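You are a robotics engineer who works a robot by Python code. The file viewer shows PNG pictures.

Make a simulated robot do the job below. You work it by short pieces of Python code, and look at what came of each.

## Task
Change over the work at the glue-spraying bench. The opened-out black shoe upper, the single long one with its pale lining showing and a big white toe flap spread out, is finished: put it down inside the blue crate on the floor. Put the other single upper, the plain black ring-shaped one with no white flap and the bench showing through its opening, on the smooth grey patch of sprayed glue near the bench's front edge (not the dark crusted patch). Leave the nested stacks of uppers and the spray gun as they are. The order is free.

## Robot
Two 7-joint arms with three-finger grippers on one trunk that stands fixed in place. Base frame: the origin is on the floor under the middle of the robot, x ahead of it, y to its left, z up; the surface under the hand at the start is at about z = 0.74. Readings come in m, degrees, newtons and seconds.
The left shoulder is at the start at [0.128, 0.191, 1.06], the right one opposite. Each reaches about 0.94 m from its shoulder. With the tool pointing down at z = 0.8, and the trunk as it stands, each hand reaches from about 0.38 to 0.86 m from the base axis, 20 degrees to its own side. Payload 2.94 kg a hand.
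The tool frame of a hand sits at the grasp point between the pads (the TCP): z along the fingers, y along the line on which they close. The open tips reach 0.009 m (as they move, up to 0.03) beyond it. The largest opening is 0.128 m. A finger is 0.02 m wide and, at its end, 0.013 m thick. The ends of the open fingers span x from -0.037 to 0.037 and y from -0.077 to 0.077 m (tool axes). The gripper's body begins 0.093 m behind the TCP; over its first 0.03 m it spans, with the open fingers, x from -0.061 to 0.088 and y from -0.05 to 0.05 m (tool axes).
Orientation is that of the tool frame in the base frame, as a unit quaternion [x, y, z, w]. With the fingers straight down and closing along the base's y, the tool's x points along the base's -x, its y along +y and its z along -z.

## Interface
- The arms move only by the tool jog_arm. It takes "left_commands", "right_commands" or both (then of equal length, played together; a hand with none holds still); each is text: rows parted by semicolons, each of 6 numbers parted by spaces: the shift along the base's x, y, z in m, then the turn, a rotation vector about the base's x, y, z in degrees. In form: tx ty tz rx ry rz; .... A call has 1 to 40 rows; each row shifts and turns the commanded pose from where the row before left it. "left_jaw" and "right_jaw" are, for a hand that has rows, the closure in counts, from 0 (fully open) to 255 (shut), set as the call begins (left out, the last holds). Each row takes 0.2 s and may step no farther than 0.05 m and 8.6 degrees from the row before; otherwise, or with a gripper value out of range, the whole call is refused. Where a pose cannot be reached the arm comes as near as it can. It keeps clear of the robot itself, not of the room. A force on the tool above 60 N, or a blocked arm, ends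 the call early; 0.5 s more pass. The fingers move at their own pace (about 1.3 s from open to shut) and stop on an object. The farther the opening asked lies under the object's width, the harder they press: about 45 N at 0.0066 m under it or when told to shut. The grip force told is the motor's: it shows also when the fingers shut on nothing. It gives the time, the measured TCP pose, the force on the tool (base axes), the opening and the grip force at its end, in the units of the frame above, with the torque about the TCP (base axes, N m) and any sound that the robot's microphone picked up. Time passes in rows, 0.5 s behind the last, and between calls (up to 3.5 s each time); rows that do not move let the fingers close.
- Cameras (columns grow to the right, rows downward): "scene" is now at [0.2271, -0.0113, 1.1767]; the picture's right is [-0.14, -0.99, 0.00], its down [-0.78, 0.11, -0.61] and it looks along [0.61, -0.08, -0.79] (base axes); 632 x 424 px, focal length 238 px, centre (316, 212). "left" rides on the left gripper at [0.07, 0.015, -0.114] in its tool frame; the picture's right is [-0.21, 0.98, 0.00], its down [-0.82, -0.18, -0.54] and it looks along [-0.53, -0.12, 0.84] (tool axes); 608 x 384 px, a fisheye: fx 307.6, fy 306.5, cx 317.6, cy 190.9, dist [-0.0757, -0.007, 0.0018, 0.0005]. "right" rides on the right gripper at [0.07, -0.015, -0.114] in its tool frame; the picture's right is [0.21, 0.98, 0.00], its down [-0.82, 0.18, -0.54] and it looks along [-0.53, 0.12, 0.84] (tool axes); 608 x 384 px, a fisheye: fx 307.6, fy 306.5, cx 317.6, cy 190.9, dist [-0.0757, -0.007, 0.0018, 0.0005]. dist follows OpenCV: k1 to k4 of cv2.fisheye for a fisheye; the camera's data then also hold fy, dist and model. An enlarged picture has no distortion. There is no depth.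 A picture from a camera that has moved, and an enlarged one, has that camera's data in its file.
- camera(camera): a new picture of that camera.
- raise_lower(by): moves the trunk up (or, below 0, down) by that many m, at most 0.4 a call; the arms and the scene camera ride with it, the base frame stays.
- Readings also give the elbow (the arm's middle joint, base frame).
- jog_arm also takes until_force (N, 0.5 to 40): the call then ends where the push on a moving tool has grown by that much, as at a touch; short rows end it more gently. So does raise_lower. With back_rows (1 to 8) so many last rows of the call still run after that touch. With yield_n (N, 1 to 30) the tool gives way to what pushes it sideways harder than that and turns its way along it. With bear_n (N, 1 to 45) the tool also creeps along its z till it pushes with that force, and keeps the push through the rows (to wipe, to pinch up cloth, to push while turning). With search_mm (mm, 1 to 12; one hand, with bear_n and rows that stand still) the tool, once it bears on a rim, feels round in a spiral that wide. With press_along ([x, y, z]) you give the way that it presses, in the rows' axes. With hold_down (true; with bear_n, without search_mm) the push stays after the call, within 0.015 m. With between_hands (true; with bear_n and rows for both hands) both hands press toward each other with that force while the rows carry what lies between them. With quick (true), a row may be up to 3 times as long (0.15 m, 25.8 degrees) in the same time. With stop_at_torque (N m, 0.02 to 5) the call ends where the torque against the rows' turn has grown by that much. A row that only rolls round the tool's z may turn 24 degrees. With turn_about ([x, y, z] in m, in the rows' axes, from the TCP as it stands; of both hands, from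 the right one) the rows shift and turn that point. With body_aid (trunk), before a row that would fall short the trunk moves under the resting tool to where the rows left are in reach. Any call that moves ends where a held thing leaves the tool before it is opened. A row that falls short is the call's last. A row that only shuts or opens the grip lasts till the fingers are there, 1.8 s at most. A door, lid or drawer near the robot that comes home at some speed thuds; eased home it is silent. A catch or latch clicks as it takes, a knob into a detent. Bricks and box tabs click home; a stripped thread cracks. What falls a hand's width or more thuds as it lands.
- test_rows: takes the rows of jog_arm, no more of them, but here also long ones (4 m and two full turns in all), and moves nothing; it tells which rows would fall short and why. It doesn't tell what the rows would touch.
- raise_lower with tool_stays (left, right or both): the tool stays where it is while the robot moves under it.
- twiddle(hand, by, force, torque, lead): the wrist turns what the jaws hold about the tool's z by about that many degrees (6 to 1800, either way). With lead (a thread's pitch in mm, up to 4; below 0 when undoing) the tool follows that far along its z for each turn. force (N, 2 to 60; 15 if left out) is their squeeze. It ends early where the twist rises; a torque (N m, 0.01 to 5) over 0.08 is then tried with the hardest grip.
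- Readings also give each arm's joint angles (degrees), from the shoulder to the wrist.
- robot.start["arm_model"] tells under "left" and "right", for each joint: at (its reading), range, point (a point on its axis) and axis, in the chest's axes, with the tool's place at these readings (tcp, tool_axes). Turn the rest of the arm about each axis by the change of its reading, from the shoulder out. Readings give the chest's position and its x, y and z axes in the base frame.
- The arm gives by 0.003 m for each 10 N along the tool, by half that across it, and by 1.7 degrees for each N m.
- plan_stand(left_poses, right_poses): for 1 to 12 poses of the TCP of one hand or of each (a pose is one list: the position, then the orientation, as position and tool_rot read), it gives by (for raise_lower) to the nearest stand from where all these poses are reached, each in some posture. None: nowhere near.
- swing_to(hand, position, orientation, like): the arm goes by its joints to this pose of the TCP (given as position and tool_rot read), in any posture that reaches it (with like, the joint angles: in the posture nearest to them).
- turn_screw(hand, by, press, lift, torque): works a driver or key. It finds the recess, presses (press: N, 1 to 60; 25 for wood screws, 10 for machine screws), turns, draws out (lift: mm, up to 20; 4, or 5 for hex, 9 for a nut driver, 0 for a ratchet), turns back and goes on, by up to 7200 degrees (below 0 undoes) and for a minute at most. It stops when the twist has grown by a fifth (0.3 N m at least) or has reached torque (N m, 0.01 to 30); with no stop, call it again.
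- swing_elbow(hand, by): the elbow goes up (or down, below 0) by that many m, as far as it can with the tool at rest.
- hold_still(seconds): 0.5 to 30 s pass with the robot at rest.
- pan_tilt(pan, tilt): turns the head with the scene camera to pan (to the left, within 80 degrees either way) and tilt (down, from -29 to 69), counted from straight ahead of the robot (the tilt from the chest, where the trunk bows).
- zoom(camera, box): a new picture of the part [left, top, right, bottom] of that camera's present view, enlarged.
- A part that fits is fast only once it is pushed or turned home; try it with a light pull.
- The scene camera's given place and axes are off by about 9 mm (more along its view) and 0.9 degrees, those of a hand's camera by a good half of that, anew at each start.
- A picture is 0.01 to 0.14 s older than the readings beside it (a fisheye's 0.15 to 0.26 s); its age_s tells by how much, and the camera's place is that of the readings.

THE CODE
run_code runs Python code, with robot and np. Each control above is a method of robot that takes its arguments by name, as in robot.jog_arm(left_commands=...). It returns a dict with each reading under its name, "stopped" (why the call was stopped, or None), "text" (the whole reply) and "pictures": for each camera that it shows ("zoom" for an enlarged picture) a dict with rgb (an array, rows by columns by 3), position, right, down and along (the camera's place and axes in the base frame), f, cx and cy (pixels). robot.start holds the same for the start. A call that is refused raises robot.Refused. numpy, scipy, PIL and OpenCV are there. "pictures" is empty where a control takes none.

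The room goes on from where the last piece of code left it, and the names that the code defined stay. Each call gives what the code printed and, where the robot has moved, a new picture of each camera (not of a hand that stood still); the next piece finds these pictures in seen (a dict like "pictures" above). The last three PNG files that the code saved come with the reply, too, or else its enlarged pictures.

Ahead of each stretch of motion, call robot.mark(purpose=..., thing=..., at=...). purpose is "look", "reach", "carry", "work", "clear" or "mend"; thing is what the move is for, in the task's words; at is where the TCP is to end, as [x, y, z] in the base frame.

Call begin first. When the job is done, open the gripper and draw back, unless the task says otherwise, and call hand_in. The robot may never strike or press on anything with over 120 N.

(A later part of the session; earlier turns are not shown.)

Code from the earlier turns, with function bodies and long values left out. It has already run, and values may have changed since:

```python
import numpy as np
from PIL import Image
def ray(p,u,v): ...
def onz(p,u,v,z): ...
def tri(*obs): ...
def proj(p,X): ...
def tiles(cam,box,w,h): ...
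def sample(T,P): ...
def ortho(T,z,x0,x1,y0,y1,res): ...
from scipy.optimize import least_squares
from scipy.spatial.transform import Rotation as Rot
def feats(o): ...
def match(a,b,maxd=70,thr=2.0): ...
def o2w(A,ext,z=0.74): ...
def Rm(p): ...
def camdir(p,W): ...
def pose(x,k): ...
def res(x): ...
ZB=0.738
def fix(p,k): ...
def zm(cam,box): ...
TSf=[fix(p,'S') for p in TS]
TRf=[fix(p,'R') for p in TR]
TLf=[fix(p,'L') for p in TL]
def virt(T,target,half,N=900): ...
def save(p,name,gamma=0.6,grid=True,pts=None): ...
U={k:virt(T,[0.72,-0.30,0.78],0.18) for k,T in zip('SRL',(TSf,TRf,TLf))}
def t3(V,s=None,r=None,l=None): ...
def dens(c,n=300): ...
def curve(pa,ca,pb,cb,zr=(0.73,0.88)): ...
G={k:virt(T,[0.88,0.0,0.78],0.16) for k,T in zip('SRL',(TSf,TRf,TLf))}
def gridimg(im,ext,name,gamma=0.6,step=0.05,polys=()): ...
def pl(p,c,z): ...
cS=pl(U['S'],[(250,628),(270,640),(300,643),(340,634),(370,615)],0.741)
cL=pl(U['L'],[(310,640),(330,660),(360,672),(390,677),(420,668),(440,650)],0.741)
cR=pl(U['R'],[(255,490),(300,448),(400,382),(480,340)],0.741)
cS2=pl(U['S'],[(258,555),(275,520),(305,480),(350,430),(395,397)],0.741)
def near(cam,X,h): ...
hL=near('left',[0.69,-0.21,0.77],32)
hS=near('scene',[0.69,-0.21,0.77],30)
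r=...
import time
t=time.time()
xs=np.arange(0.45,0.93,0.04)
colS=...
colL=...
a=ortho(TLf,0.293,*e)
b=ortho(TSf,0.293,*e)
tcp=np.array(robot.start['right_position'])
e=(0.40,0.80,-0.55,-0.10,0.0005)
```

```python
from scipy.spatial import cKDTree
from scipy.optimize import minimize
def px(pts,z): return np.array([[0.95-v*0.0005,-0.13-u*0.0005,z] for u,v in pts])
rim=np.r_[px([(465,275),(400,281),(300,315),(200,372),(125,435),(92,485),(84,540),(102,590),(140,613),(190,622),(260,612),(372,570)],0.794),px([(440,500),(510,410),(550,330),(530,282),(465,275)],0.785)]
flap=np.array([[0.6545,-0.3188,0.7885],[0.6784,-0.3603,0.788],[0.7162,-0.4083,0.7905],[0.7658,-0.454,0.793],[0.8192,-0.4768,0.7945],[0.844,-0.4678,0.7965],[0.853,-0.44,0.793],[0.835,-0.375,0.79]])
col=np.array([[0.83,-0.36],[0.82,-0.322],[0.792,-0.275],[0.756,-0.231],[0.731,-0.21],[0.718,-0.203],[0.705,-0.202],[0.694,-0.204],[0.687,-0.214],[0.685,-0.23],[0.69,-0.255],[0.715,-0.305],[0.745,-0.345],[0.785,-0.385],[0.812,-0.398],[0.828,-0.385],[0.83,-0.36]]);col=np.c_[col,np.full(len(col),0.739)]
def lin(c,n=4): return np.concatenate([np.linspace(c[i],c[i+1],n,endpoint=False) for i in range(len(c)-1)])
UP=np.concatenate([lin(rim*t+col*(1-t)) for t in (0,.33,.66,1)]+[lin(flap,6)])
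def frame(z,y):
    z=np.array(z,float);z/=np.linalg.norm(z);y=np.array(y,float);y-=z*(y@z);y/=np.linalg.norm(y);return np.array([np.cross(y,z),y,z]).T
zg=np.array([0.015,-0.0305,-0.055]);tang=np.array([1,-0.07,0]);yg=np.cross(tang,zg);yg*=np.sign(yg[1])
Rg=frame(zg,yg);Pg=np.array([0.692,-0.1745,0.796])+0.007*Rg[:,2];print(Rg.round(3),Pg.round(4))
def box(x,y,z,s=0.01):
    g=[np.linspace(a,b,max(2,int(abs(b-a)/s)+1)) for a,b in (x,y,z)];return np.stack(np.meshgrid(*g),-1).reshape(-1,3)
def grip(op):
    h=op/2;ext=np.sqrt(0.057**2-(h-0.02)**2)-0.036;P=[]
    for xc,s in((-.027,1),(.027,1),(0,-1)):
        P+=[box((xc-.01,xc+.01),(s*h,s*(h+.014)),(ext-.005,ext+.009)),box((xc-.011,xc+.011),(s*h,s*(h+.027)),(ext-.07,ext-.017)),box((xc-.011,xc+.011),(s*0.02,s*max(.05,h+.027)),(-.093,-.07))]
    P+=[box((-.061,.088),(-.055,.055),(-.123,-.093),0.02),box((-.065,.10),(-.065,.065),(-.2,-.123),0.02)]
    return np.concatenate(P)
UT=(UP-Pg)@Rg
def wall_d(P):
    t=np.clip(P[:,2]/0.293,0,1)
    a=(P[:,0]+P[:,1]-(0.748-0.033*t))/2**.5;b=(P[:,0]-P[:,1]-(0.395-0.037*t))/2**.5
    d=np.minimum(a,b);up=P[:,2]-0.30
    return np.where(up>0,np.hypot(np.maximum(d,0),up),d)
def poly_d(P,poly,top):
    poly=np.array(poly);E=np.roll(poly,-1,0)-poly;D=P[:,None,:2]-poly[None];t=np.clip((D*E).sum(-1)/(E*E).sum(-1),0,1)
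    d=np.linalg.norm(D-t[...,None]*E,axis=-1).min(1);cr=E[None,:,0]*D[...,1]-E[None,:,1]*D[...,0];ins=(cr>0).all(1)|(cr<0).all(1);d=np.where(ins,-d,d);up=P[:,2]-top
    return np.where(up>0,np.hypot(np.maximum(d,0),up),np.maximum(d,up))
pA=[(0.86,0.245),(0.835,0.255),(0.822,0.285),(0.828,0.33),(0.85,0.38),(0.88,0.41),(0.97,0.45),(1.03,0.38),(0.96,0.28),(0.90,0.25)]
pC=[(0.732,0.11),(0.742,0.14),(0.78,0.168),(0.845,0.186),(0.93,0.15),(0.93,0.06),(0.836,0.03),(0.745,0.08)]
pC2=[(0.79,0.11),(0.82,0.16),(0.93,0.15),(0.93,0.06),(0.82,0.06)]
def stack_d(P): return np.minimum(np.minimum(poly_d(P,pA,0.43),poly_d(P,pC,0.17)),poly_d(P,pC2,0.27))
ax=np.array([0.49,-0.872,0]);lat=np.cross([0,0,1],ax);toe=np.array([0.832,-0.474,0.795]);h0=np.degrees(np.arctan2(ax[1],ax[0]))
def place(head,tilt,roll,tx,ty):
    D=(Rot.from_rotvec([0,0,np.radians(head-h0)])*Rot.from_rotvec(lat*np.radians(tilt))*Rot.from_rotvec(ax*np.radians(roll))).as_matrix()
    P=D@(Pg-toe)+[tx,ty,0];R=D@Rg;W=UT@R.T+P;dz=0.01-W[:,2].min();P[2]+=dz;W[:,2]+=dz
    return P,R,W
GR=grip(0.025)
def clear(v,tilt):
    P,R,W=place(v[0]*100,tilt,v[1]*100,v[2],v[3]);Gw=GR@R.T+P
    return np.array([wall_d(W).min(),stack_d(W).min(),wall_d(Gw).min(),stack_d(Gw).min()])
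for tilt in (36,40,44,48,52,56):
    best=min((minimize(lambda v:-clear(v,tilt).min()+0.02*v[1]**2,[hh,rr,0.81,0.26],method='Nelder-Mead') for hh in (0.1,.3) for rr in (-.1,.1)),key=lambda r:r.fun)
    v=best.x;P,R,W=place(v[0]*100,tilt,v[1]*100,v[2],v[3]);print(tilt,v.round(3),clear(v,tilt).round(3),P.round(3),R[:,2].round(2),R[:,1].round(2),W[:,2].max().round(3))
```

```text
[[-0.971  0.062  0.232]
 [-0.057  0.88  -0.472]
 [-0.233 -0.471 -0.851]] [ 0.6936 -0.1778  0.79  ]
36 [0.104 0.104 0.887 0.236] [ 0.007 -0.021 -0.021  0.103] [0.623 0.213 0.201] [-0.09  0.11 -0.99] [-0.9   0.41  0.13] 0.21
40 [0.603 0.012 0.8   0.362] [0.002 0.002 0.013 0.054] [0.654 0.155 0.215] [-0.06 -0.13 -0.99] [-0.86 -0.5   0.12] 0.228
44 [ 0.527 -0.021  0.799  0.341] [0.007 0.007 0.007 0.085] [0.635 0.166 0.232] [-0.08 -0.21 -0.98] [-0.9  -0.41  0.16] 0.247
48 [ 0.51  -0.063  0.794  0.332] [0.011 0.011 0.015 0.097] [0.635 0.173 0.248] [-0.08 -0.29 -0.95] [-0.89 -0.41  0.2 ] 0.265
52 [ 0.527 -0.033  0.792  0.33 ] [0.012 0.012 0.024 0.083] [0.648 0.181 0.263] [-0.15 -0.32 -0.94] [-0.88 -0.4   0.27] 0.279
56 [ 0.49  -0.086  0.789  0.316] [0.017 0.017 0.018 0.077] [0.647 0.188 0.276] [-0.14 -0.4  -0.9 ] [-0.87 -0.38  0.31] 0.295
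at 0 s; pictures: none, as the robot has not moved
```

```python
from scipy.spatial.transform import Slerp
from scipy.ndimage import gaussian_filter1d
ST=dict(robot.start)
def cur(h): return np.array(ST[h+'_position'],float),Rot.from_quat(ST[h+'_tool_rot']).as_matrix()
def path(wps,n=None,vs=0.04,vr=7.,blend=0.6,ramp=2.0):
    P=np.array([w[0] for w in wps],float);R=Rot.from_matrix([w[1] for w in wps])
    seg=np.maximum(np.linalg.norm(np.diff(P,axis=0),axis=1)/vs,np.degrees((R[1:]*R[:-1].inv()).magnitude())/vr)+1e-6
    s=np.r_[0,np.cumsum(seg)];L=s[-1];g=np.linspace(0,L,1001)
    Pd=np.stack([np.interp(g,s,P[:,i]) for i in range(3)],1)
    if len(wps)>2:
        pad=np.r_[2*Pd[0]-Pd[:0:-1],Pd,2*Pd[-1]-Pd[-2::-1]];Pd=gaussian_filter1d(pad,blend/L*1000,axis=0)[1000:2001]
    n=n or int(np.ceil(L+ramp));k=np.arange(n)+.5;w=np.minimum(1,np.minimum(k,n-k)/ramp);t=np.clip(np.r_[0,np.cumsum(w)]/w.sum()*L,0,L)
    return np.stack([np.interp(t,g,Pd[:,i]) for i in range(3)],1),Slerp(s,R)(t)
def rows(pr):
    P,R=pr;d=np.c_[np.diff(P,axis=0),np.degrees((R[1:]*R[:-1].inv()).as_rotvec())]
    return '; '.join(' '.join('%.5f'%v for v in r) for r in d)
def do(f,**k):
    r=f(**k);ST.update(r);print(r['text']);return r
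pre=Pg-0.075*Rg[:,2]
pa=path([cur('left'),(pre-0.04*Rg[:,2],Rg),(pre,Rg),(Pg,Rg)])
print(len(pa[0]),robot.test_rows(left_commands=rows(pa))['text'])
for pitch in (15,20,25,30):
    Rr_=frame([np.tan(np.radians(pitch)),0.15,-1],[0,1,0.15]);Pr=np.array([0.872,0.063,0.795])
    print(pitch,robot.test_rows(right_commands=rows(path([cur('right'),(Pr-0.08*Rr_[:,2],Rr_),(Pr,Rr_)])))['text'])
pR,RR=cur('right');T_=cKDTree(grip(0.128)@RR.T+pR)
print([round(T_.query(grip(0.03)@r.as_matrix().T+p)[0].min(),3) for p,r in zip(*pa)])
AM=robot.start['arm_model']
def fk(h,q,cp,ca):
    m=AM[h];R=np.eye(3);t=np.zeros(3);pts=[]
    for i in range(7):
        p=np.array(m['point'][i]);pts.append(R@p+t);Ri=Rot.from_rotvec(np.array(m['axis'][i])*np.radians(q[i]-m['at'][i])).as_matrix()
        t=t+R@(p-Ri@p);R=R@Ri
    C=np.array(ca).T
    return C@(R@m['tcp']+t)+cp,C@R@np.array(m['tool_axes']).T,np.array(pts)@C.T+cp
def ik(h,P,R,q0,cp,ca):
    lo,hi=np.array(AM[h]['range']).T;q0=np.clip(q0,lo+.01,hi-.01)
    def f(q):
        p,r,_=fk(h,q,cp,ca);return np.r_[(p-P)*1000,np.degrees(Rot.from_matrix(r@R.T).as_rotvec())*3,(q-q0)*0.02]
    s=least_squares(f,q0,bounds=(lo,hi));return s.x,np.linalg.norm(s.fun[:6])
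q=np.array(ST['left_joint angles']);cp,ca=np.array(ST['chest position']),ST['chest axes']
print(fk('left',q,cp,ca)[:2])
for p,r in zip(*pa): q,e_=ik('left',p,r.as_matrix(),q,cp,ca)
print(q.round(),e_,fk('left',q,cp,ca)[2][3])
Pp,Rp,W=place(51,46,-4,0.797,0.336)
pb=path([(Pg,Rg),(Pg+[-.02,.04,.07],Rg),([0.55,0.15,0.7],Rp),([Pp[0],Pp[1],Pp[2]+.15],Rp)])
for p,r in zip(*pb): q,e_=ik('left',p,r.as_matrix(),q,cp,ca);print(p.round(2),q.round(),round(e_,1))
```

```text
14 every row is in reach
15 right hand would fall short: row 3, 4, 5, 6, 7, 8, 9, 10, 11 (row 3: the arm would meet the robot's body; short by 0.023 m and 1.0 degrees; no clear posture reaches the last pose from here; it does with the tool turned by [21.0, -22.0, 2.0] degrees about the base axes; with body_aid the robot looks for a place from which the rows are in reach)
20 right hand would fall short: row 3, 4, 5, 6, 7, 8, 9, 10, 11 (row 3: the arm would meet the robot's body; short by 0.006 m and 0.0 degrees; no clear posture reaches the last pose from here; it does with the tool turned by [20.0, -22.0, 4.0] degrees about the base axes; with body_aid the robot looks for a place from which the rows are in reach)
25 right hand would fall short: row 4, 5, 6, 7, 8, 9, 10, 11 (row 4: the arm would meet the robot's body; short by 0.016 m and 1.0 degrees; no clear posture reaches the last pose from here; it does with the tool turned by [19.0, -22.0, 6.0] degrees about the base axes; with body_aid the robot looks for a place from which the rows are in reach)
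30 right hand would fall short: row 8, 9, 10, 11 (row 8: the arm would meet the robot's body; short by 0.028 m and 2.0 degrees; no clear posture reaches the last pose from here; it does with the tool turned by [9.0, -11.0, 4.0] degrees about the base axes; with body_aid the robot looks for a place from which the rows are in reach)
[np.float64(0.281), np.float64(0.274), np.float64(0.254), np.float64(0.226), np.float64(0.194), np.float64(0.16), np.float64(0.127), np.float64(0.096), np.float64(0.068), np.float64(0.05), np.float64(0.034), np.float64(0.022), np.float64(0.021), np.float64(0.018)]
(array([0.5461248 , 0.15696533, 0.95919093]), array([[-1.00000176e+00, -1.61954723e-03, -3.43166778e-05],
       [-1.64095463e-03,  9.99998482e-01,  6.70411363e-04],
       [ 3.32713526e-05,  6.30721134e-04, -1.00000283e+00]]))
[ 100.   29.  -50.   80. -117.   72. -116.] 0.0002899804650964738 [0.46724286 0.21785275 0.92690912]
[ 0.69 -0.18  0.79] [ 100.   29.  -50.   80. -117.   72. -116.] 0.0
[ 0.69 -0.17  0.8 ] [ 100.   30.  -49.   82. -116.   73. -116.] 0.0
[ 0.68 -0.16  0.82] [ 100.   33.  -48.   86. -115.   75. -114.] 0.0
[ 0.68 -0.14  0.85] [ 101.   36.  -46.   90. -113.   78. -113.] 0.0
[ 0.67 -0.12  0.85] [ 100.   38.  -45.   93. -113.   80. -106.] 0.0
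[ 0.66 -0.11  0.84] [  98.   39.  -45.   96. -114.   82.  -99.] 0.0
[ 0.65 -0.09  0.83] [  97.   40.  -44.   98. -114.   84.  -92.] 0.0
[ 0.65 -0.07  0.82] [  95.   41.  -43.  100. -114.   85.  -86.] 0.0
[ 0.64 -0.06  0.82] [  93.   43.  -43.  102. -115.   87.  -80.] 0.0
[ 0.63 -0.04  0.81] [  91.   44.  -42.  103. -115.   88.  -74.] 0.0
[ 0.63 -0.03  0.8 ] [  89.   45.  -41.  104. -114.   90.  -68.] 0.0
[ 0.62 -0.01  0.79] [  87.   46.  -40.  105. -114.   91.  -62.] 0.0
[0.61 0.01 0.78] [  86.   47.  -39.  106. -113.   92.  -56.] 0.0
[0.6  0.02 0.77] [  84.   48.  -38.  107. -113.   93.  -51.] 0.0
[0.6  0.04 0.76] [  81.   49.  -37.  108. -112.   94.  -46.] 0.0
[0.59 0.06 0.75] [  79.   51.  -35.  108. -111.   94.  -41.] 0.0
[0.58 0.07 0.74] [  77.   52.  -34.  108. -110.   95.  -36.] 0.0
[0.58 0.09 0.73] [  75.   53.  -33.  108. -109.   95.  -31.] 0.0
[0.57 0.11 0.72] [  72.   54.  -31.  108. -108.   95.  -27.] 0.0
[0.56 0.12 0.72] [  70.   55.  -30.  108. -107.   96.  -22.] 0.0
[0.56 0.14 0.71] [  68.   56.  -28.  107. -106.   95.  -18.] 0.0
[0.56 0.15 0.69] [  66.   56.  -28.  105. -106.   94.  -17.] 0.0
[0.56 0.15 0.65] [  64.   55.  -30.  101. -109.   91.  -20.] 0.0
[0.57 0.16 0.61] [  64.   52.  -32.   95. -111.   88.  -24.] 0.0
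[0.58 0.16 0.58] [  64.   50.  -33.   89. -113.   84.  -28.] 0.0
[0.59 0.16 0.54] [  64.   47.  -35.   82. -114.   81.  -32.] 0.0
[0.6  0.16 0.5 ] [  65.   44.  -36.   74. -115.   77.  -37.] 0.0
[0.61 0.17 0.46] [  66.   40.  -37.   64. -116.   73.  -43.] 0.0
[0.62 0.17 0.43] [  69.   36.  -38.   52. -116.   69.  -49.] 0.0
[0.63 0.17 0.4 ] [  72.   32.  -38.   40. -115.   66.  -56.] 0.0
[0.63 0.17 0.39] [  73.   30.  -38.   35. -114.   64.  -59.] 0.0
at 0 s; pictures: scene
```

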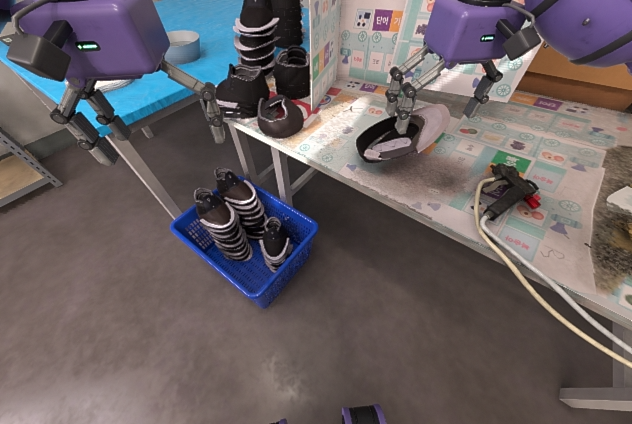

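```python
pre=Pg-0.06*Rg[:,2]
pa=path([cur('left'),(pre-0.04*Rg[:,2],Rg),(pre,Rg)])
n=len(pa[0])-1
Rw=frame([np.tan(np.radians(20)),0.15,-1],[0,1,0.15])
pr=path([cur('right'),([0.60,-0.28,0.99],Rw)],n=n)
t_=robot.test_rows(left_commands=rows(pa),right_commands=rows(pr))['text'];print(t_)
if t_.startswith('every'):
    robot.mark(purpose='reach',thing='opened-out black shoe upper',at=[float(v) for v in Pg])
    r=do(robot.jog_arm,left_commands=rows(pa),right_commands=rows(pr),left_jaw=195)
```

```text
every row is in reach
clock: 2.9
left_position: [0.6801, -0.1507, 0.8413]
left_tool_rot: [0.002, 0.962, -0.243, 0.121]
left_contact_force: [0.0, -0.6, -0.3]
left_moment: [0.01, 0.03, -0.02]
left_opening: 0.0299
left_gripper_force: 0.0
left_joint angles: [106.2, 38.1, -55.6, 88.1, -107.8, 71.1, -111.1]
left_elbow: [0.4801, 0.2594, 0.9781]
right_position: [0.5994, -0.2808, 0.9912]
right_tool_rot: [0.014, 0.983, 0.072, 0.169]
right_contact_force: [-0.1, -0.8, -0.2]
right_moment: [-0.02, 0.0, 0.01]
right_opening: 0.1279
right_gripper_force: 0.0
right_joint angles: [84.0, 91.6, -20.6, 112.4, 93.7, -91.6, 46.9]
right_elbow: [0.2868, -0.5214, 1.0827]
left joints allow a turn about the tool's z of: [60.0, -320.0]
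right joints allow a turn about the tool's z of: [120.0, -210.0]
trunk travel left (down, up): [-0.264, 0.283]
chest position: [0.0805, 0.0001, 1.0649]
chest axes: [[0.806, -0.0001, -0.5919], [0.0001, 1.0, 0.0], [0.5919, 0.0, 0.806]]
head pan, tilt: [-7.9, 52.3]
at 3 s; pictures: scene, right, left
```

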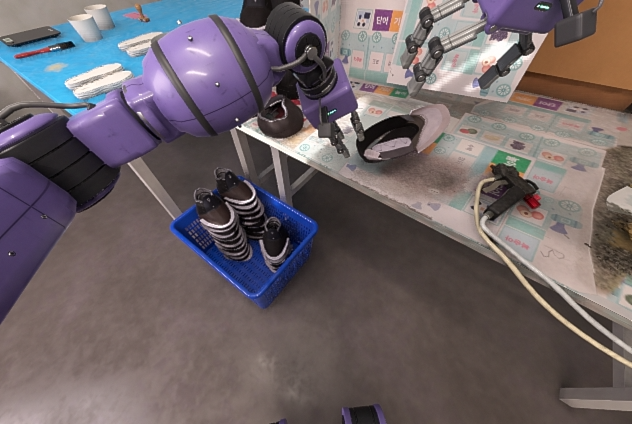

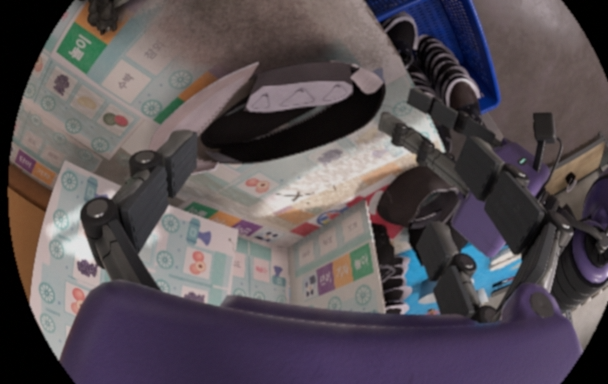

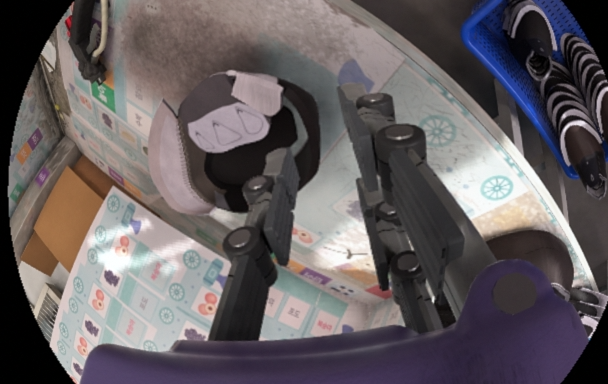

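```python
def tips(P,R,op,dz=0.029):
    h=op/2
    return np.array([[x,y,dz] for x,y in [(-.037,h),(-.017,h),(.017,h),(.037,h),(-.01,-h),(.01,-h),(-.01,-h-.013),(.01,-h-.013)]])@R.T+P
a=zm('left',[200,50,440,270]);b=zm('scene',[310,110,400,170]);c=zm('right',[330,50,450,170])
chk=np.r_[tips(*cur('left'),0.03),tips(Pg,Rg,0.03),[[0.6528,-0.1816,0.7976],[0.6534,-0.2202,0.7995],[0.6702,-0.229,0.7926],[0.692,-0.1745,0.796]]]
for p,n in((a,'a'),(b,'b'),(c,'c')): save(p,n+'.png',0.5,pts=chk)
```

```text
at 3 s; pictures: a.png, b.png, c.png
```

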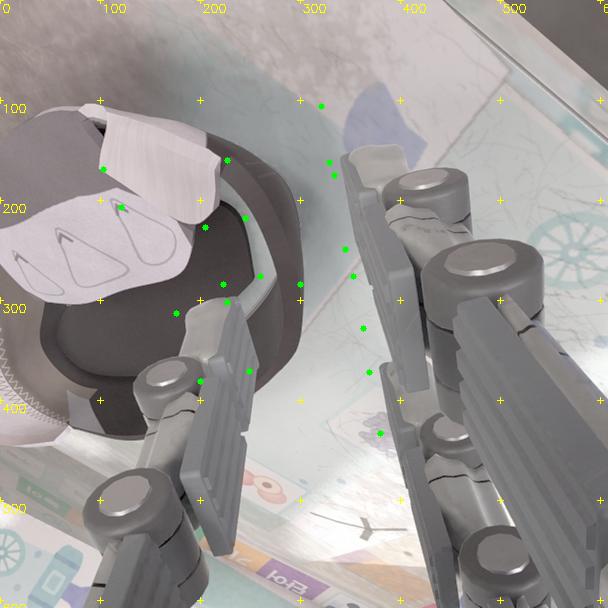

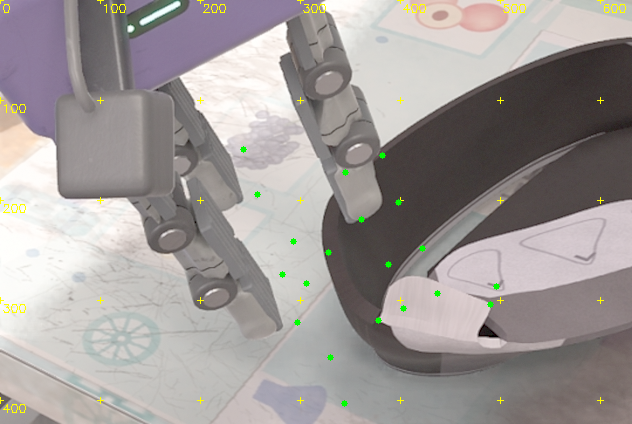

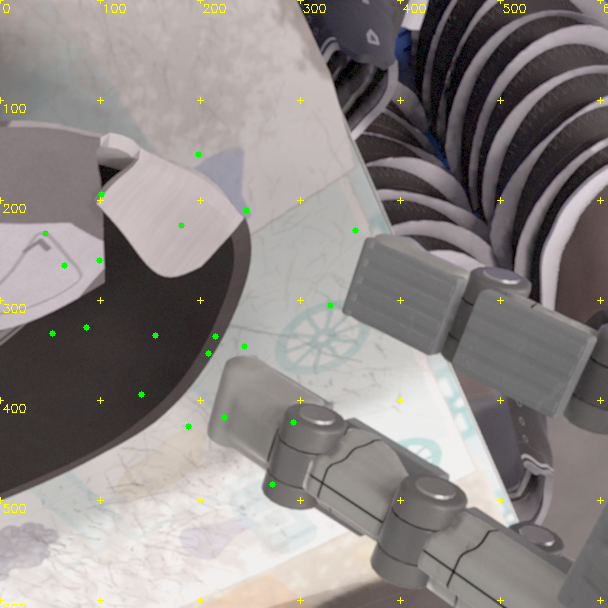

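```python
robot.mark(purpose='reach',thing='opened-out black shoe upper',at=[float(v) for v in Pg])
r=do(robot.jog_arm,left_commands=rows(path([cur('left'),(Pg+[0.0005,-0.0005,0],Rg)],vs=0.018)))
if r['stopped'] is None and np.linalg.norm(r['left_contact_force'])<4:
    r=do(robot.jog_arm,left_commands='0 0 0 0 0 0',left_jaw=255)
```

```text
clock: 4.6
left_position: [0.6932, -0.1784, 0.7912]
left_tool_rot: [0.001, 0.962, -0.247, 0.119]
left_contact_force: [0.1, 0.5, -0.2]
left_moment: [0.0, 0.02, 0.0]
left_opening: 0.0299
left_gripper_force: 0.0
left_joint angles: [104.5, 32.8, -58.1, 80.5, -110.5, 66.2, -113.9]
left_elbow: [0.4748, 0.2293, 0.9567]
right_position: [0.5993, -0.2809, 0.9912]
right_tool_rot: [0.014, 0.983, 0.072, 0.17]
right_contact_force: [-0.1, 0.3, 0.1]
right_moment: [-0.03, -0.03, -0.01]
right_opening: 0.1279
right_gripper_force: 0.0
right_joint angles: [84.0, 91.6, -20.6, 112.4, 93.7, -91.6, 46.8]
right_elbow: [0.2868, -0.5214, 1.0827]
left joints allow a turn about the tool's z of: [60.0, -320.0]
trunk travel left (down, up): [-0.264, 0.283]
chest position: [0.0805, 0.0002, 1.0649]
chest axes: [[0.806, -0.0001, -0.5919], [0.0, 1.0, -0.0001], [0.5919, 0.0, 0.806]]
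head pan, tilt: [-7.9, 52.3]
clock: 5.5
left_position: [0.693, -0.1787, 0.7916]
left_tool_rot: [0.003, 0.961, -0.248, 0.119]
left_contact_force: [-1.2, -0.3, 0.9]
left_mean force: [-0.02, -0.08, 0.57]
left_moment: [-0.06, -0.03, -0.08]
left_opening: 0.0
left_gripper_force: 31.0
left_joint angles: [104.4, 32.9, -58.0, 80.6, -110.4, 66.0, -114.0]
left_elbow: [0.4748, 0.2293, 0.9567]
right_position: [0.5993, -0.2809, 0.9911]
right_tool_rot: [0.014, 0.983, 0.072, 0.17]
right_contact_force: [0.6, 0.2, -0.4]
right_mean force: [-0.07, 0.18, 0.01]
right_moment: [0.01, 0.0, -0.03]
right_opening: 0.1279
right_gripper_force: 0.2
right_joint angles: [84.0, 91.6, -20.6, 112.4, 93.7, -91.6, 46.8]
right_elbow: [0.2868, -0.5214, 1.0827]
left joints allow a turn about the tool's z of: [60.0, -320.0]
trunk travel left (down, up): [-0.264, 0.283]
chest position: [0.0805, 0.0001, 1.0649]
chest axes: [[0.806, 0.0, -0.5919], [0.0, 1.0, 0.0], [0.5919, 0.0, 0.806]]
head pan, tilt: [-7.9, 52.3]
at 6 s; pictures: scene, left
```

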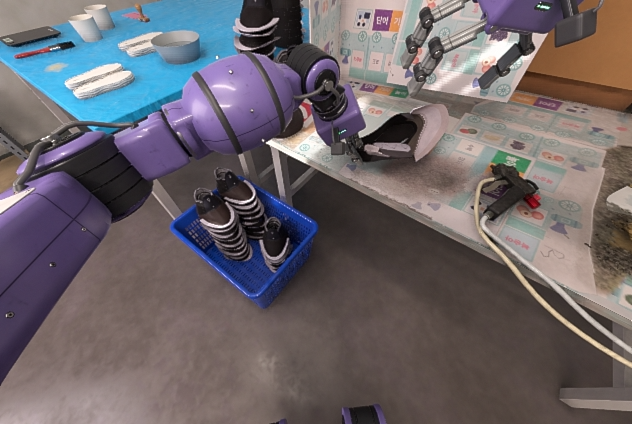

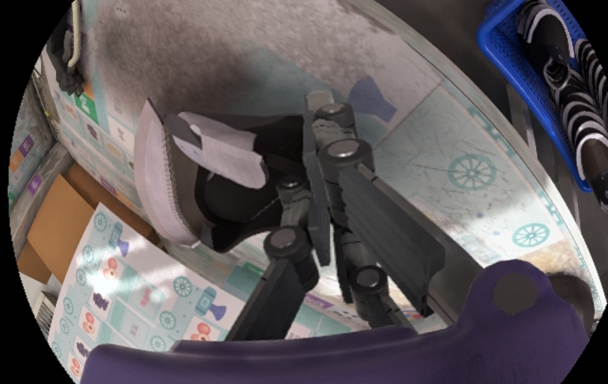

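```python
a=zm('left',[120,50,420,290]);b=zm('scene',[320,90,460,184]);c=zm('right',[150,30,450,200])
for p,n in((a,'a'),(b,'b'),(c,'c')): save(p,n+'.png',0.5)
```

```text
at 6 s; pictures: a.png, b.png, c.png
```

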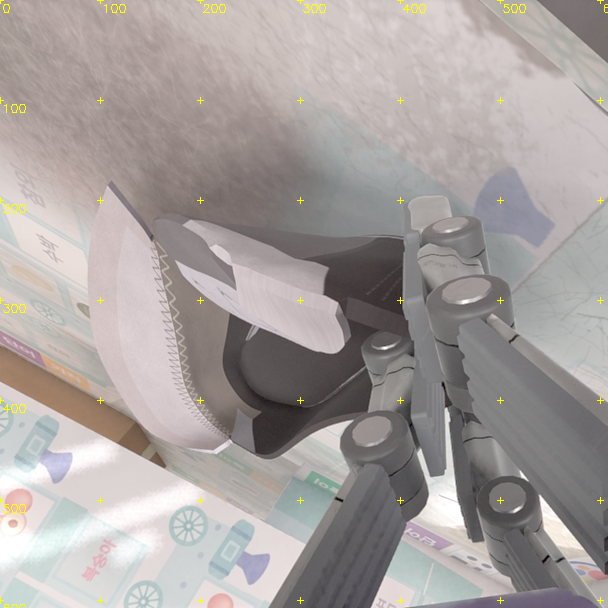

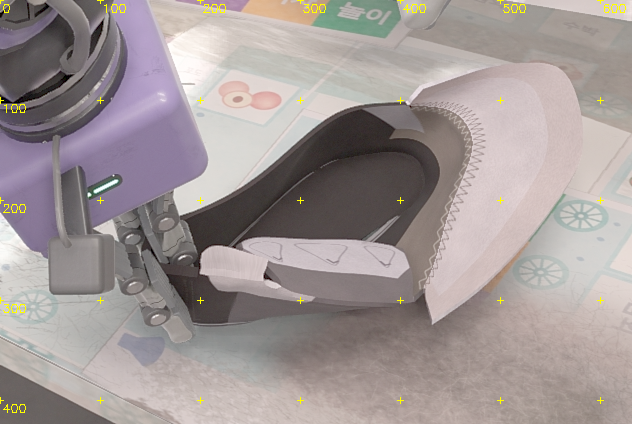

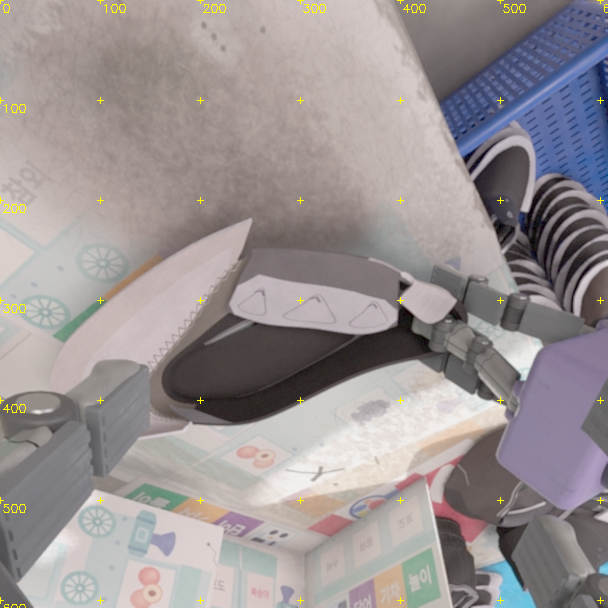

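```python
robot.mark(purpose='carry',thing='opened-out black shoe upper',at=[float(v) for v in Pp])
P0,R0=cur('left')
R1=Rot.from_rotvec(lat*np.radians(8)).as_matrix()@R0
r=do(robot.jog_arm,left_commands=rows(path([(P0,R0),(P0+[-0.003,0.01,0.04],R0),(P0+[-0.015,0.055,0.13],R1)],vs=0.022)))
```

```text
clock: 7.8
left_position: [0.6781, -0.1236, 0.9202]
left_tool_rot: [0.0, 0.978, -0.186, 0.089]
left_contact_force: [0.5, 0.3, -0.7]
left_moment: [0.06, -0.05, 0.01]
left_opening: 0.0
left_gripper_force: 25.4
left_joint angles: [115.6, 39.6, -54.2, 84.4, -99.0, 83.9, -112.0]
left_elbow: [0.4884, 0.2509, 1.0387]
right_position: [0.5995, -0.2808, 0.991]
right_tool_rot: [0.014, 0.983, 0.072, 0.17]
right_contact_force: [-0.2, -0.1, -0.3]
right_moment: [0.0, -0.06, -0.01]
right_opening: 0.1279
right_gripper_force: 0.2
right_joint angles: [84.0, 91.6, -20.6, 112.4, 93.7, -91.6, 46.8]
right_elbow: [0.2868, -0.5214, 1.0827]
left joints allow a turn about the tool's z of: [60.0, -300.0]
trunk travel left (down, up): [-0.264, 0.283]
chest position: [0.0807, 0.0002, 1.0649]
chest axes: [[0.8059, 0.0, -0.5921], [0.0, 1.0, -0.0001], [0.5921, 0.0001, 0.8059]]
head pan, tilt: [-7.9, 52.3]
at 8 s; pictures: scene, left
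```

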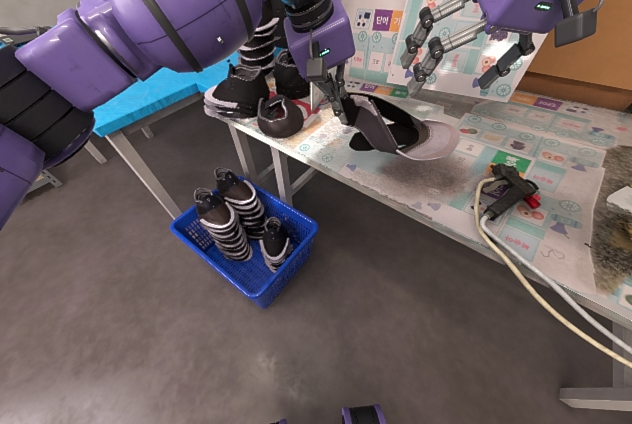

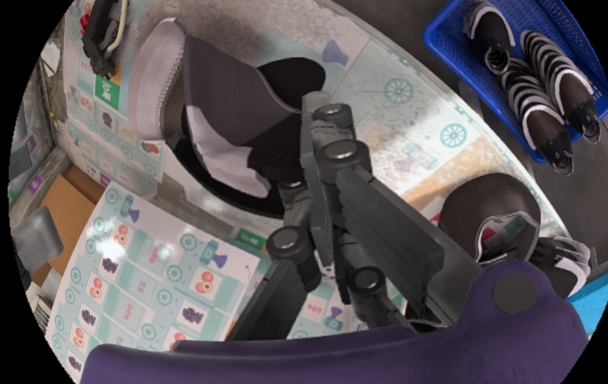

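```python
def views(X,half,cs=('scene','right','left'),N=800):
    V={}
    for c in cs:
        k=c[0].upper();p=fix(robot.camera(camera=c)['pictures'][c],k)
        C=np.array([proj(p,np.array(X)+half*np.array(d)) for d in [(1,0,0),(-1,0,0),(0,1,0),(0,-1,0),(0,0,1),(0,0,-1)] if (np.array(X)+half*np.array(d)-p['position'])@p['along']>0])
        H,W=p['rgb'].shape[:2];m=(C.max(0)-C.min(0))*0.15;lo=np.maximum(C.min(0)-m,0);hi=np.minimum(C.max(0)+m,[W,H])
        w,h=(126,84) if c=='scene' else (140,140)
        lo=np.minimum(lo,[W-w,H-h]);hi=np.maximum(hi,lo+[w,h])
        T=[fix(t,k) for t in tiles(c,[*lo,*hi],w,h)];V[k]=virt(T,X,half,N);V['T'+k]=T
    return V
V=views([0.71,-0.27,0.84],0.2)
for k in 'SRL': save(V[k],k+'.png',0.5)
```

```text
at 9 s; pictures: S.png, R.png, L.png
```

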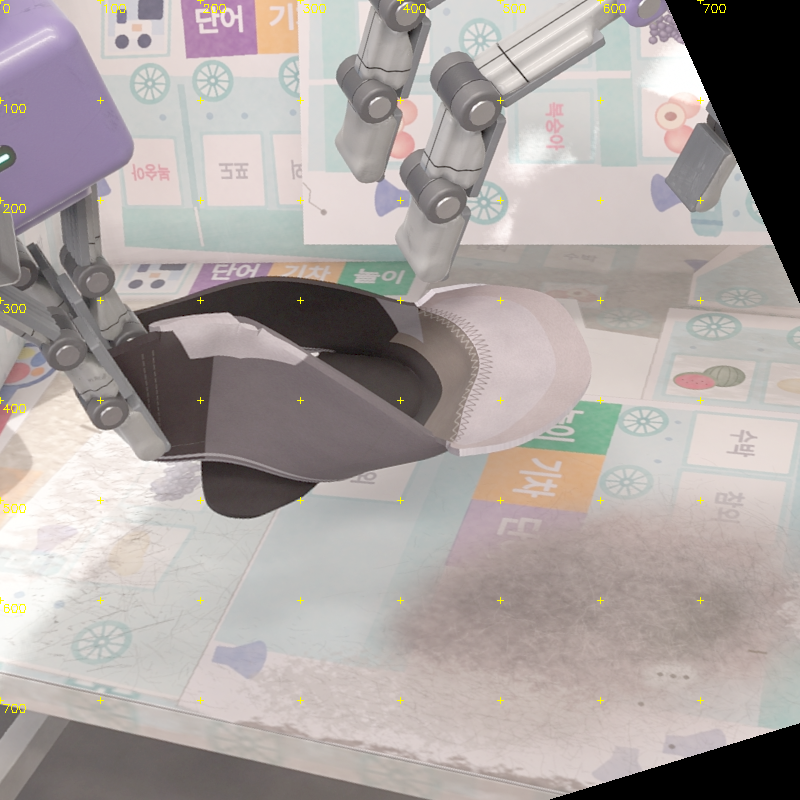

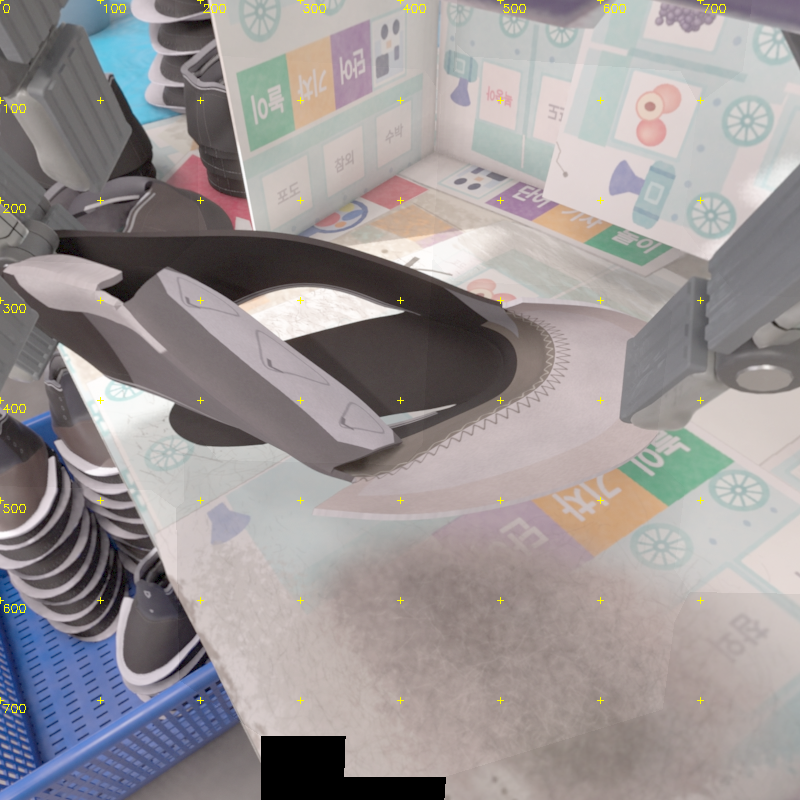

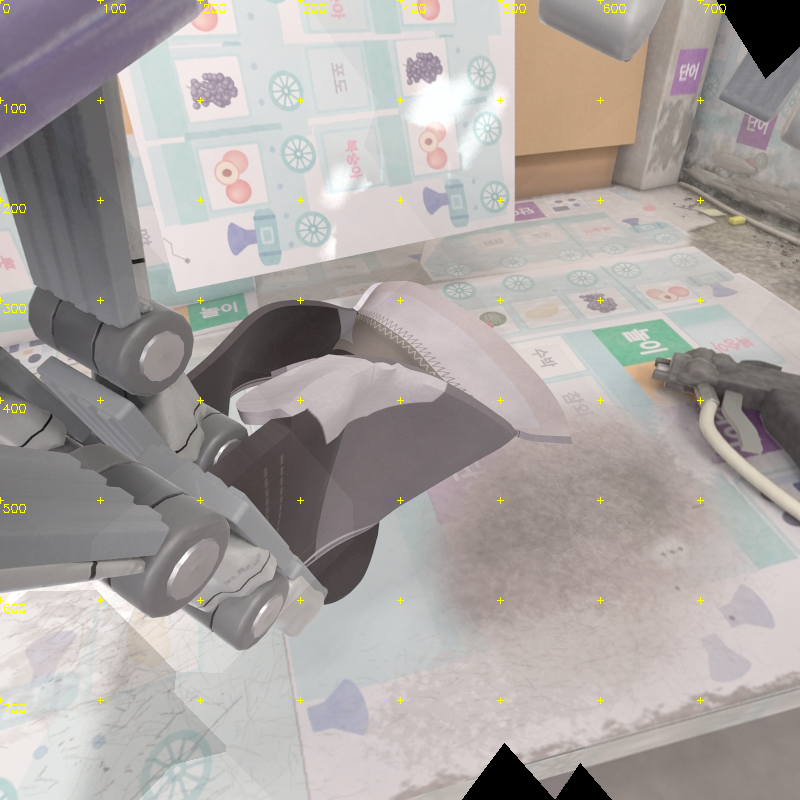

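```python
for n,a in dict(flapnear=((460,453),(314,514),(571,440)),flapfar=((417,304),(503,307),(356,311)),seamnear=((448,446),(355,482),(516,433))).items(): print(n,t3(V,*a))
fl=curve(V['S'],[(470,284),(520,286),(565,310),(590,355),(580,400),(545,430),(500,449)],V['L'],[(358,305),(375,285),(400,281),(430,289),(470,320),(520,365),(555,410),(571,438)],(0.75,0.9))
tg=curve(V['S'],[(202,480),(212,508),(240,518),(280,509)],V['R'],[(185,400),(170,420),(182,440),(220,446),(260,443)],(0.74,0.9))
fr=curve(V['R'],[(150,233),(250,234),(330,246),(420,274)],V['L'],[(190,385),(220,350),(255,315),(295,301),(340,305)],(0.8,0.95))
nc=curve(V['S'],[(205,458),(260,470),(320,481),(380,470)],V['L'],[(305,565),(340,540),(380,522),(450,478),(516,436)],(0.78,0.95))
```

```text
flapnear (array([ 0.622 , -0.2521,  0.8649]), [0.0008, 0.001, 0.0009])
flapfar (array([ 0.7692, -0.3141,  0.8567]), [0.0011, 0.0016, 0.0022])
seamnear (array([ 0.6475, -0.2614,  0.8516]), [0.0011, 0.0017, 0.0014])
(470, 284) [ 0.7696 -0.3466  0.8615] 2.2
(520, 286) [ 0.8086 -0.407   0.83  ] 2.0
(565, 310) [ 0.7704 -0.4135  0.829 ] 0.3
(590, 355) [ 0.7374 -0.4087  0.816 ] 0.2
(580, 400) [ 0.6896 -0.3668  0.823 ] 0.2
(545, 430) [ 0.655  -0.32    0.8375] 0.1
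(500, 449) [ 0.6319 -0.2787  0.8525] 0.5
(202, 480) [ 0.6973 -0.1596  0.8355] 5.1
(212, 508) [ 0.6819 -0.158   0.83  ] 0.5
(240, 518) [ 0.6766 -0.1689  0.824 ] 0.1
(280, 509) [ 0.6899 -0.194   0.812 ] 0.1
(150, 233) [ 0.6962 -0.1715  0.9335] 0.1
(250, 234) [ 0.7279 -0.1988  0.916 ] 8.8
(330, 246) [ 0.7566 -0.2261  0.894 ] 1.5
(420, 274) [ 0.8475 -0.2582  0.8155] 0.0
(205, 458) [ 0.6698 -0.1529  0.8655] 0.6
(260, 470) [ 0.6767 -0.1802  0.8465] 0.1
(320, 481) [ 0.6766 -0.2094  0.831 ] 0.4
(380, 470) [ 0.6653 -0.235   0.8355] 0.4
at 9 s; pictures: none, as the robot has not moved
```

```python
P0,R0=cur('left')
outl=np.array([[0.68,-0.125,0.925],[0.696,-0.172,0.93],[0.73,-0.2,0.915],[0.757,-0.226,0.894],[0.775,-0.27,0.875],[0.775,-0.314,0.86],[0.795,-0.36,0.85],[0.80,-0.40,0.832],[0.77,-0.418,0.824],[0.7374,-0.4087,0.816],[0.6896,-0.3668,0.823],[0.655,-0.32,0.8375],[0.6319,-0.2787,0.8525],[0.622,-0.252,0.865],[0.6475,-0.255,0.855],[0.645,-0.2,0.9],[0.655,-0.16,0.925],[0.68,-0.125,0.925]])
keel=np.array([[0.685,-0.14,0.87],[0.67,-0.153,0.865],[0.677,-0.21,0.831],[0.70,-0.28,0.81],[0.74,-0.34,0.80],[0.77,-0.31,0.81],[0.76,-0.24,0.835],[0.72,-0.17,0.865],[0.685,-0.14,0.87]])
tong=np.array([[0.72,-0.3,0.8],[0.685,-0.19,0.812],[0.677,-0.165,0.824],[0.70,-0.155,0.83],[0.74,-0.2,0.83]])
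HW=np.r_[lin(outl),lin(keel),lin(tong)];UT=(HW-P0)@R0
toe=np.array([0.765,-0.415,0.825]);ax=toe-P0;t0=np.degrees(np.arctan2(-ax[2],np.hypot(*ax[:2])));ax[2]=0;ax/=np.linalg.norm(ax);lat=np.cross([0,0,1],ax);h0=np.degrees(np.arctan2(ax[1],ax[0]))
def place(head,tilt,roll,tx,ty):
    D=(Rot.from_rotvec([0,0,np.radians(head-h0)])*Rot.from_rotvec(lat*np.radians(tilt-t0))*Rot.from_rotvec((toe-P0)/np.linalg.norm(toe-P0)*np.radians(roll))).as_matrix()
    P=D@(P0-toe)+[tx,ty,0];R=D@R0;W=UT@R.T+P;dz=0.01-W[:,2].min();P[2]+=dz;W[:,2]+=dz
    return P,R,W
GR=grip(0.035)
for tilt in (28,32,36,40,44,48):
    best=min((minimize(lambda v:-clear(v,tilt).min()+0.05*v[1]**2,[hh,rr,0.80,0.33],method='Nelder-Mead') for hh in (0.4,.5) for rr in (-.15,.15)),key=lambda r:r.fun)
    v=best.x;P,R,W=place(v[0]*100,tilt,v[1]*100,v[2],v[3]);print(tilt,v.round(3),clear(v,tilt).round(3),P.round(3),R[:,2].round(2),R[:,1].round(2),W[:,2].max().round(3),'wrist',(P-0.238*R[:,2]).round(2))
```

```text
28 [0.688 0.129 0.81  0.386] [-0.009 -0.009 -0.002 -0.007] [0.709 0.123 0.17 ] [-0.13  0.31 -0.94] [-0.72 -0.68 -0.12] 0.175 wrist [0.74 0.05 0.4 ]
32 [0.645 0.156 0.813 0.38 ] [-0.004 -0.004 -0.004  0.001] [0.697 0.136 0.189] [-0.16  0.27 -0.95] [-0.79 -0.61 -0.04] 0.194 wrist [0.73 0.07 0.41]
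36 [ 0.504 -0.143  0.811  0.363] [-0.001 -0.001 -0.001  0.07 ] [0.647 0.165 0.2  ] [ 0.15 -0.01 -0.99] [-0.73 -0.67 -0.11] 0.204 wrist [0.61 0.17 0.44]
40 [0.508 0.138 0.819 0.368] [0.007 0.007 0.007 0.032] [0.665 0.179 0.222] [-0.16  0.18 -0.97] [-0.9  -0.42  0.07] 0.226 wrist [0.7  0.14 0.45]
44 [0.454 0.165 0.815 0.341] [0.011 0.011 0.015 0.053] [0.654 0.178 0.238] [-0.21  0.18 -0.96] [-0.94 -0.3   0.15] 0.241 wrist [0.7  0.14 0.47]
48 [0.41  0.15  0.813 0.326] [0.012 0.012 0.017 0.064] [0.652 0.186 0.251] [-0.24  0.13 -0.96] [-0.95 -0.24  0.2 ] 0.255 wrist [0.71 0.15 0.48]
at 9 s; pictures: none, as the robot has not moved
```

```python
Pp,Rp,W=place(50,41,7,0.812,0.358);print(Pp,Rp.round(2),clear([.5,.07,.812,.358],41))
def bench_d(P):
    d=poly_d(P,[(0.2,-0.575),(1.0,0.225),(1.5,-0.275),(0.7,-1.075)],0.74)
    d=np.minimum(d,poly_d(P,[(0.82,-0.07),(0.82,0.075),(1.0,0.075),(1.0,-0.07)],0.81))
    d=np.minimum(d,poly_d(P,[(0.93,0.06),(0.93,0.26),(1.2,0.26),(1.2,0.0)],0.9))
    return np.minimum(d,poly_d(P,[(0.945,-0.1),(0.95,-0.09),(1.15,-0.2),(1.14,-0.21)],1.3))
def ori(h,t,r): return place(h,t,r,0,0)[1]
wps=[(P0,R0),([0.58,0.02,0.92],ori(-55,20,0)),([0.50,0.13,0.86],ori(-10,30,3)),([0.53,0.15,0.72],ori(30,39,6)),(Pp+[-0.012,-0.005,0.36],Rp)]
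pc=path(wps,vs=0.032,vr=6.5,blend=1.5,ramp=3)
pR,RR=cur('right');T_=cKDTree(grip(0.128)@RR.T+pR)
for p,r_ in zip(*pc):
    W=np.r_[UT,GR]@r_.as_matrix().T+p;print(p.round(3),bench_d(W).min().round(3),stack_d(W).min().round(3),T_.query(W)[0].min().round(3))
print(robot.test_rows(left_commands=rows(pc))['text'])
```

```text
[0.65742417 0.1737837  0.22390701] [[ 0.46 -0.88 -0.11]
 [-0.87 -0.47  0.11]
 [-0.15  0.05 -0.99]] [0.00670489 0.00876111 0.00723163 0.04481743]
[ 0.678 -0.124  0.92 ] 0.06 0.588 0.048
[ 0.675 -0.119  0.92 ] 0.06 0.585 0.051
[ 0.667 -0.107  0.92 ] 0.059 0.578 0.06
[ 0.652 -0.086  0.92 ] 0.057 0.567 0.076
[ 0.635 -0.06   0.92 ] 0.055 0.554 0.097
[ 0.618 -0.035  0.92 ] 0.053 0.542 0.119
[ 0.601 -0.012  0.918] 0.05 0.532 0.133
[0.586 0.01  0.915] 0.045 0.519 0.146
[0.572 0.03  0.911] 0.036 0.503 0.162
[0.56  0.047 0.904] 0.023 0.481 0.176
[0.549 0.063 0.896] 0.01 0.45 0.181
[0.537 0.079 0.888] 0.003 0.42 0.185
[0.527 0.093 0.879] -0.013 0.391 0.19
[0.518 0.107 0.869] 0.004 0.359 0.195
[0.511 0.119 0.857] 0.033 0.323 0.198
[0.509 0.128 0.841] 0.045 0.287 0.197
[0.51  0.134 0.822] 0.067 0.252 0.195
[0.513 0.138 0.801] 0.088 0.216 0.196
[0.518 0.142 0.779] 0.11 0.181 0.204
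[0.524 0.145 0.757] 0.126 0.151 0.218
[0.532 0.148 0.734] 0.141 0.124 0.231
[0.544 0.151 0.712] 0.147 0.102 0.238
[0.559 0.154 0.689] 0.138 0.08 0.245
[0.577 0.158 0.665] 0.12 0.059 0.255
[0.596 0.161 0.642] 0.106 0.042 0.27
[0.616 0.164 0.619] 0.087 0.033 0.289
[0.632 0.167 0.599] 0.066 0.027 0.308
[0.642 0.168 0.588] 0.055 0.022 0.321
[0.645 0.169 0.584] 0.051 0.021 0.325
every row is in reach
at 9 s; pictures: scene
```

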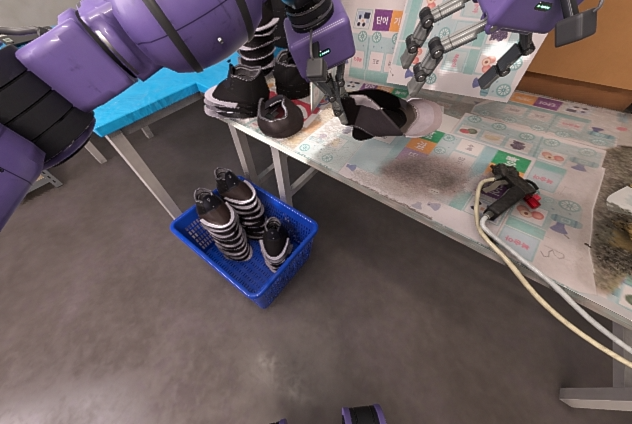

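```python
ims=[]
for i in range(9):
    r=robot.camera(camera='left');ims.append(r['pictures']['left']['rgb'][0:280,80:420]);print(r.get('clock'),r['text'][:80]);time.sleep(0.3)
Image.fromarray(np.vstack([np.hstack(ims[i:i+3]) for i in (0,3,6)])).save('a.png')
```

```text
None taken
None taken
None taken
None taken
None taken
None taken
None taken
None taken
None taken
at 9 s; pictures: a.png
```

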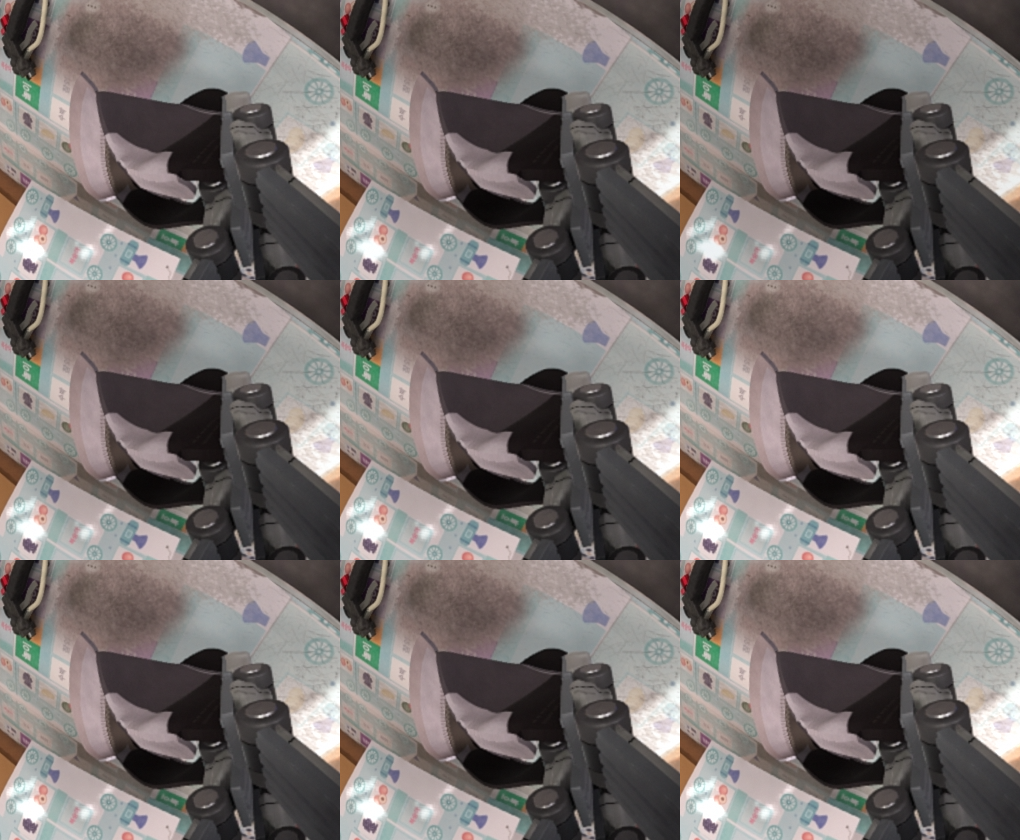

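```python
wps=[(P0,R0),([0.56,0.05,0.935],ori(-50,18,0)),([0.49,0.16,0.88],ori(-8,27,3)),([0.52,0.17,0.74],ori(32,38,6)),(Pp+[-0.025,-0.005,0.38],Rp)]
pc=path(wps,vs=0.032,vr=6.0,blend=1.5,ramp=4)
cc=[]
for p,r_ in zip(*pc):
    W=np.r_[UT,GR]@r_.as_matrix().T+p;cc.append([bench_d(W).min(),stack_d(W).min()])
cc=np.array(cc);print(len(cc),cc.T.round(3))
t_=robot.test_rows(left_commands=rows(pc))['text'];print(t_)
if t_.startswith('every') and cc[:,0].min()>0.05 and cc[:,1].min()>0.025:
    robot.mark(purpose='carry',thing='opened-out black shoe upper',at=[float(v) for v in Pp])
    r=do(robot.jog_arm,left_commands=rows(pc))
```

```text
31 [[0.06  0.06  0.061 0.062 0.064 0.066 0.067 0.068 0.068 0.063 0.043 0.024
  0.023 0.024 0.027 0.036 0.062 0.083 0.106 0.126 0.142 0.157 0.167 0.167
  0.157 0.135 0.116 0.091 0.076 0.067 0.064]
 [0.588 0.586 0.581 0.574 0.563 0.553 0.544 0.534 0.524 0.513 0.49  0.46
  0.432 0.407 0.381 0.35  0.319 0.285 0.251 0.22  0.191 0.165 0.143 0.121
  0.097 0.073 0.054 0.044 0.039 0.035 0.034]]
every row is in reach
at 9 s; pictures: scene
```

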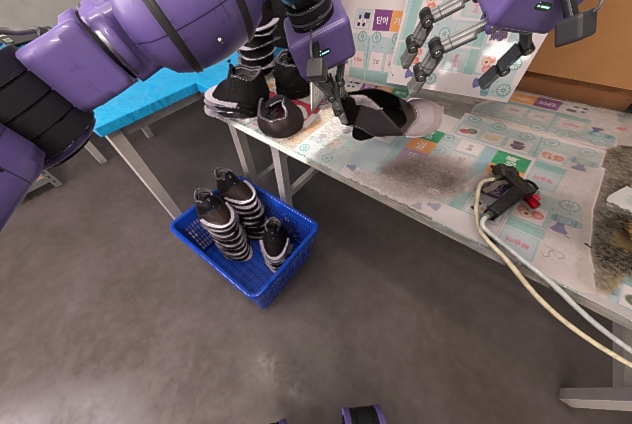

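```python
wps=[(P0,R0),([0.52,0.06,0.94],ori(-52,18,0)),([0.465,0.16,0.88],ori(-6,27,3)),([0.51,0.17,0.74],ori(32,38,6)),(Pp+[-0.025,-0.005,0.38],Rp)]
pc=path(wps,vs=0.032,vr=6.0,blend=1.5,ramp=4)
cc=[]
for p,r_ in zip(*pc):
    W=np.r_[UT,GR]@r_.as_matrix().T+p;cc.append([bench_d(W).min(),stack_d(W).min()])
cc=np.array(cc);print(len(cc),cc.min(0).round(3))
t_=robot.test_rows(left_commands=rows(pc))['text'];print(t_)
if t_.startswith('every') and cc[:,0].min()>0.045 and cc[:,1].min()>0.025:
    robot.mark(purpose='carry',thing='opened-out black shoe upper',at=[float(v) for v in Pp])
    r=do(robot.jog_arm,left_commands=rows(pc))
```

```text
33 [0.036 0.034]
every row is in reach
at 9 s; pictures: scene
```

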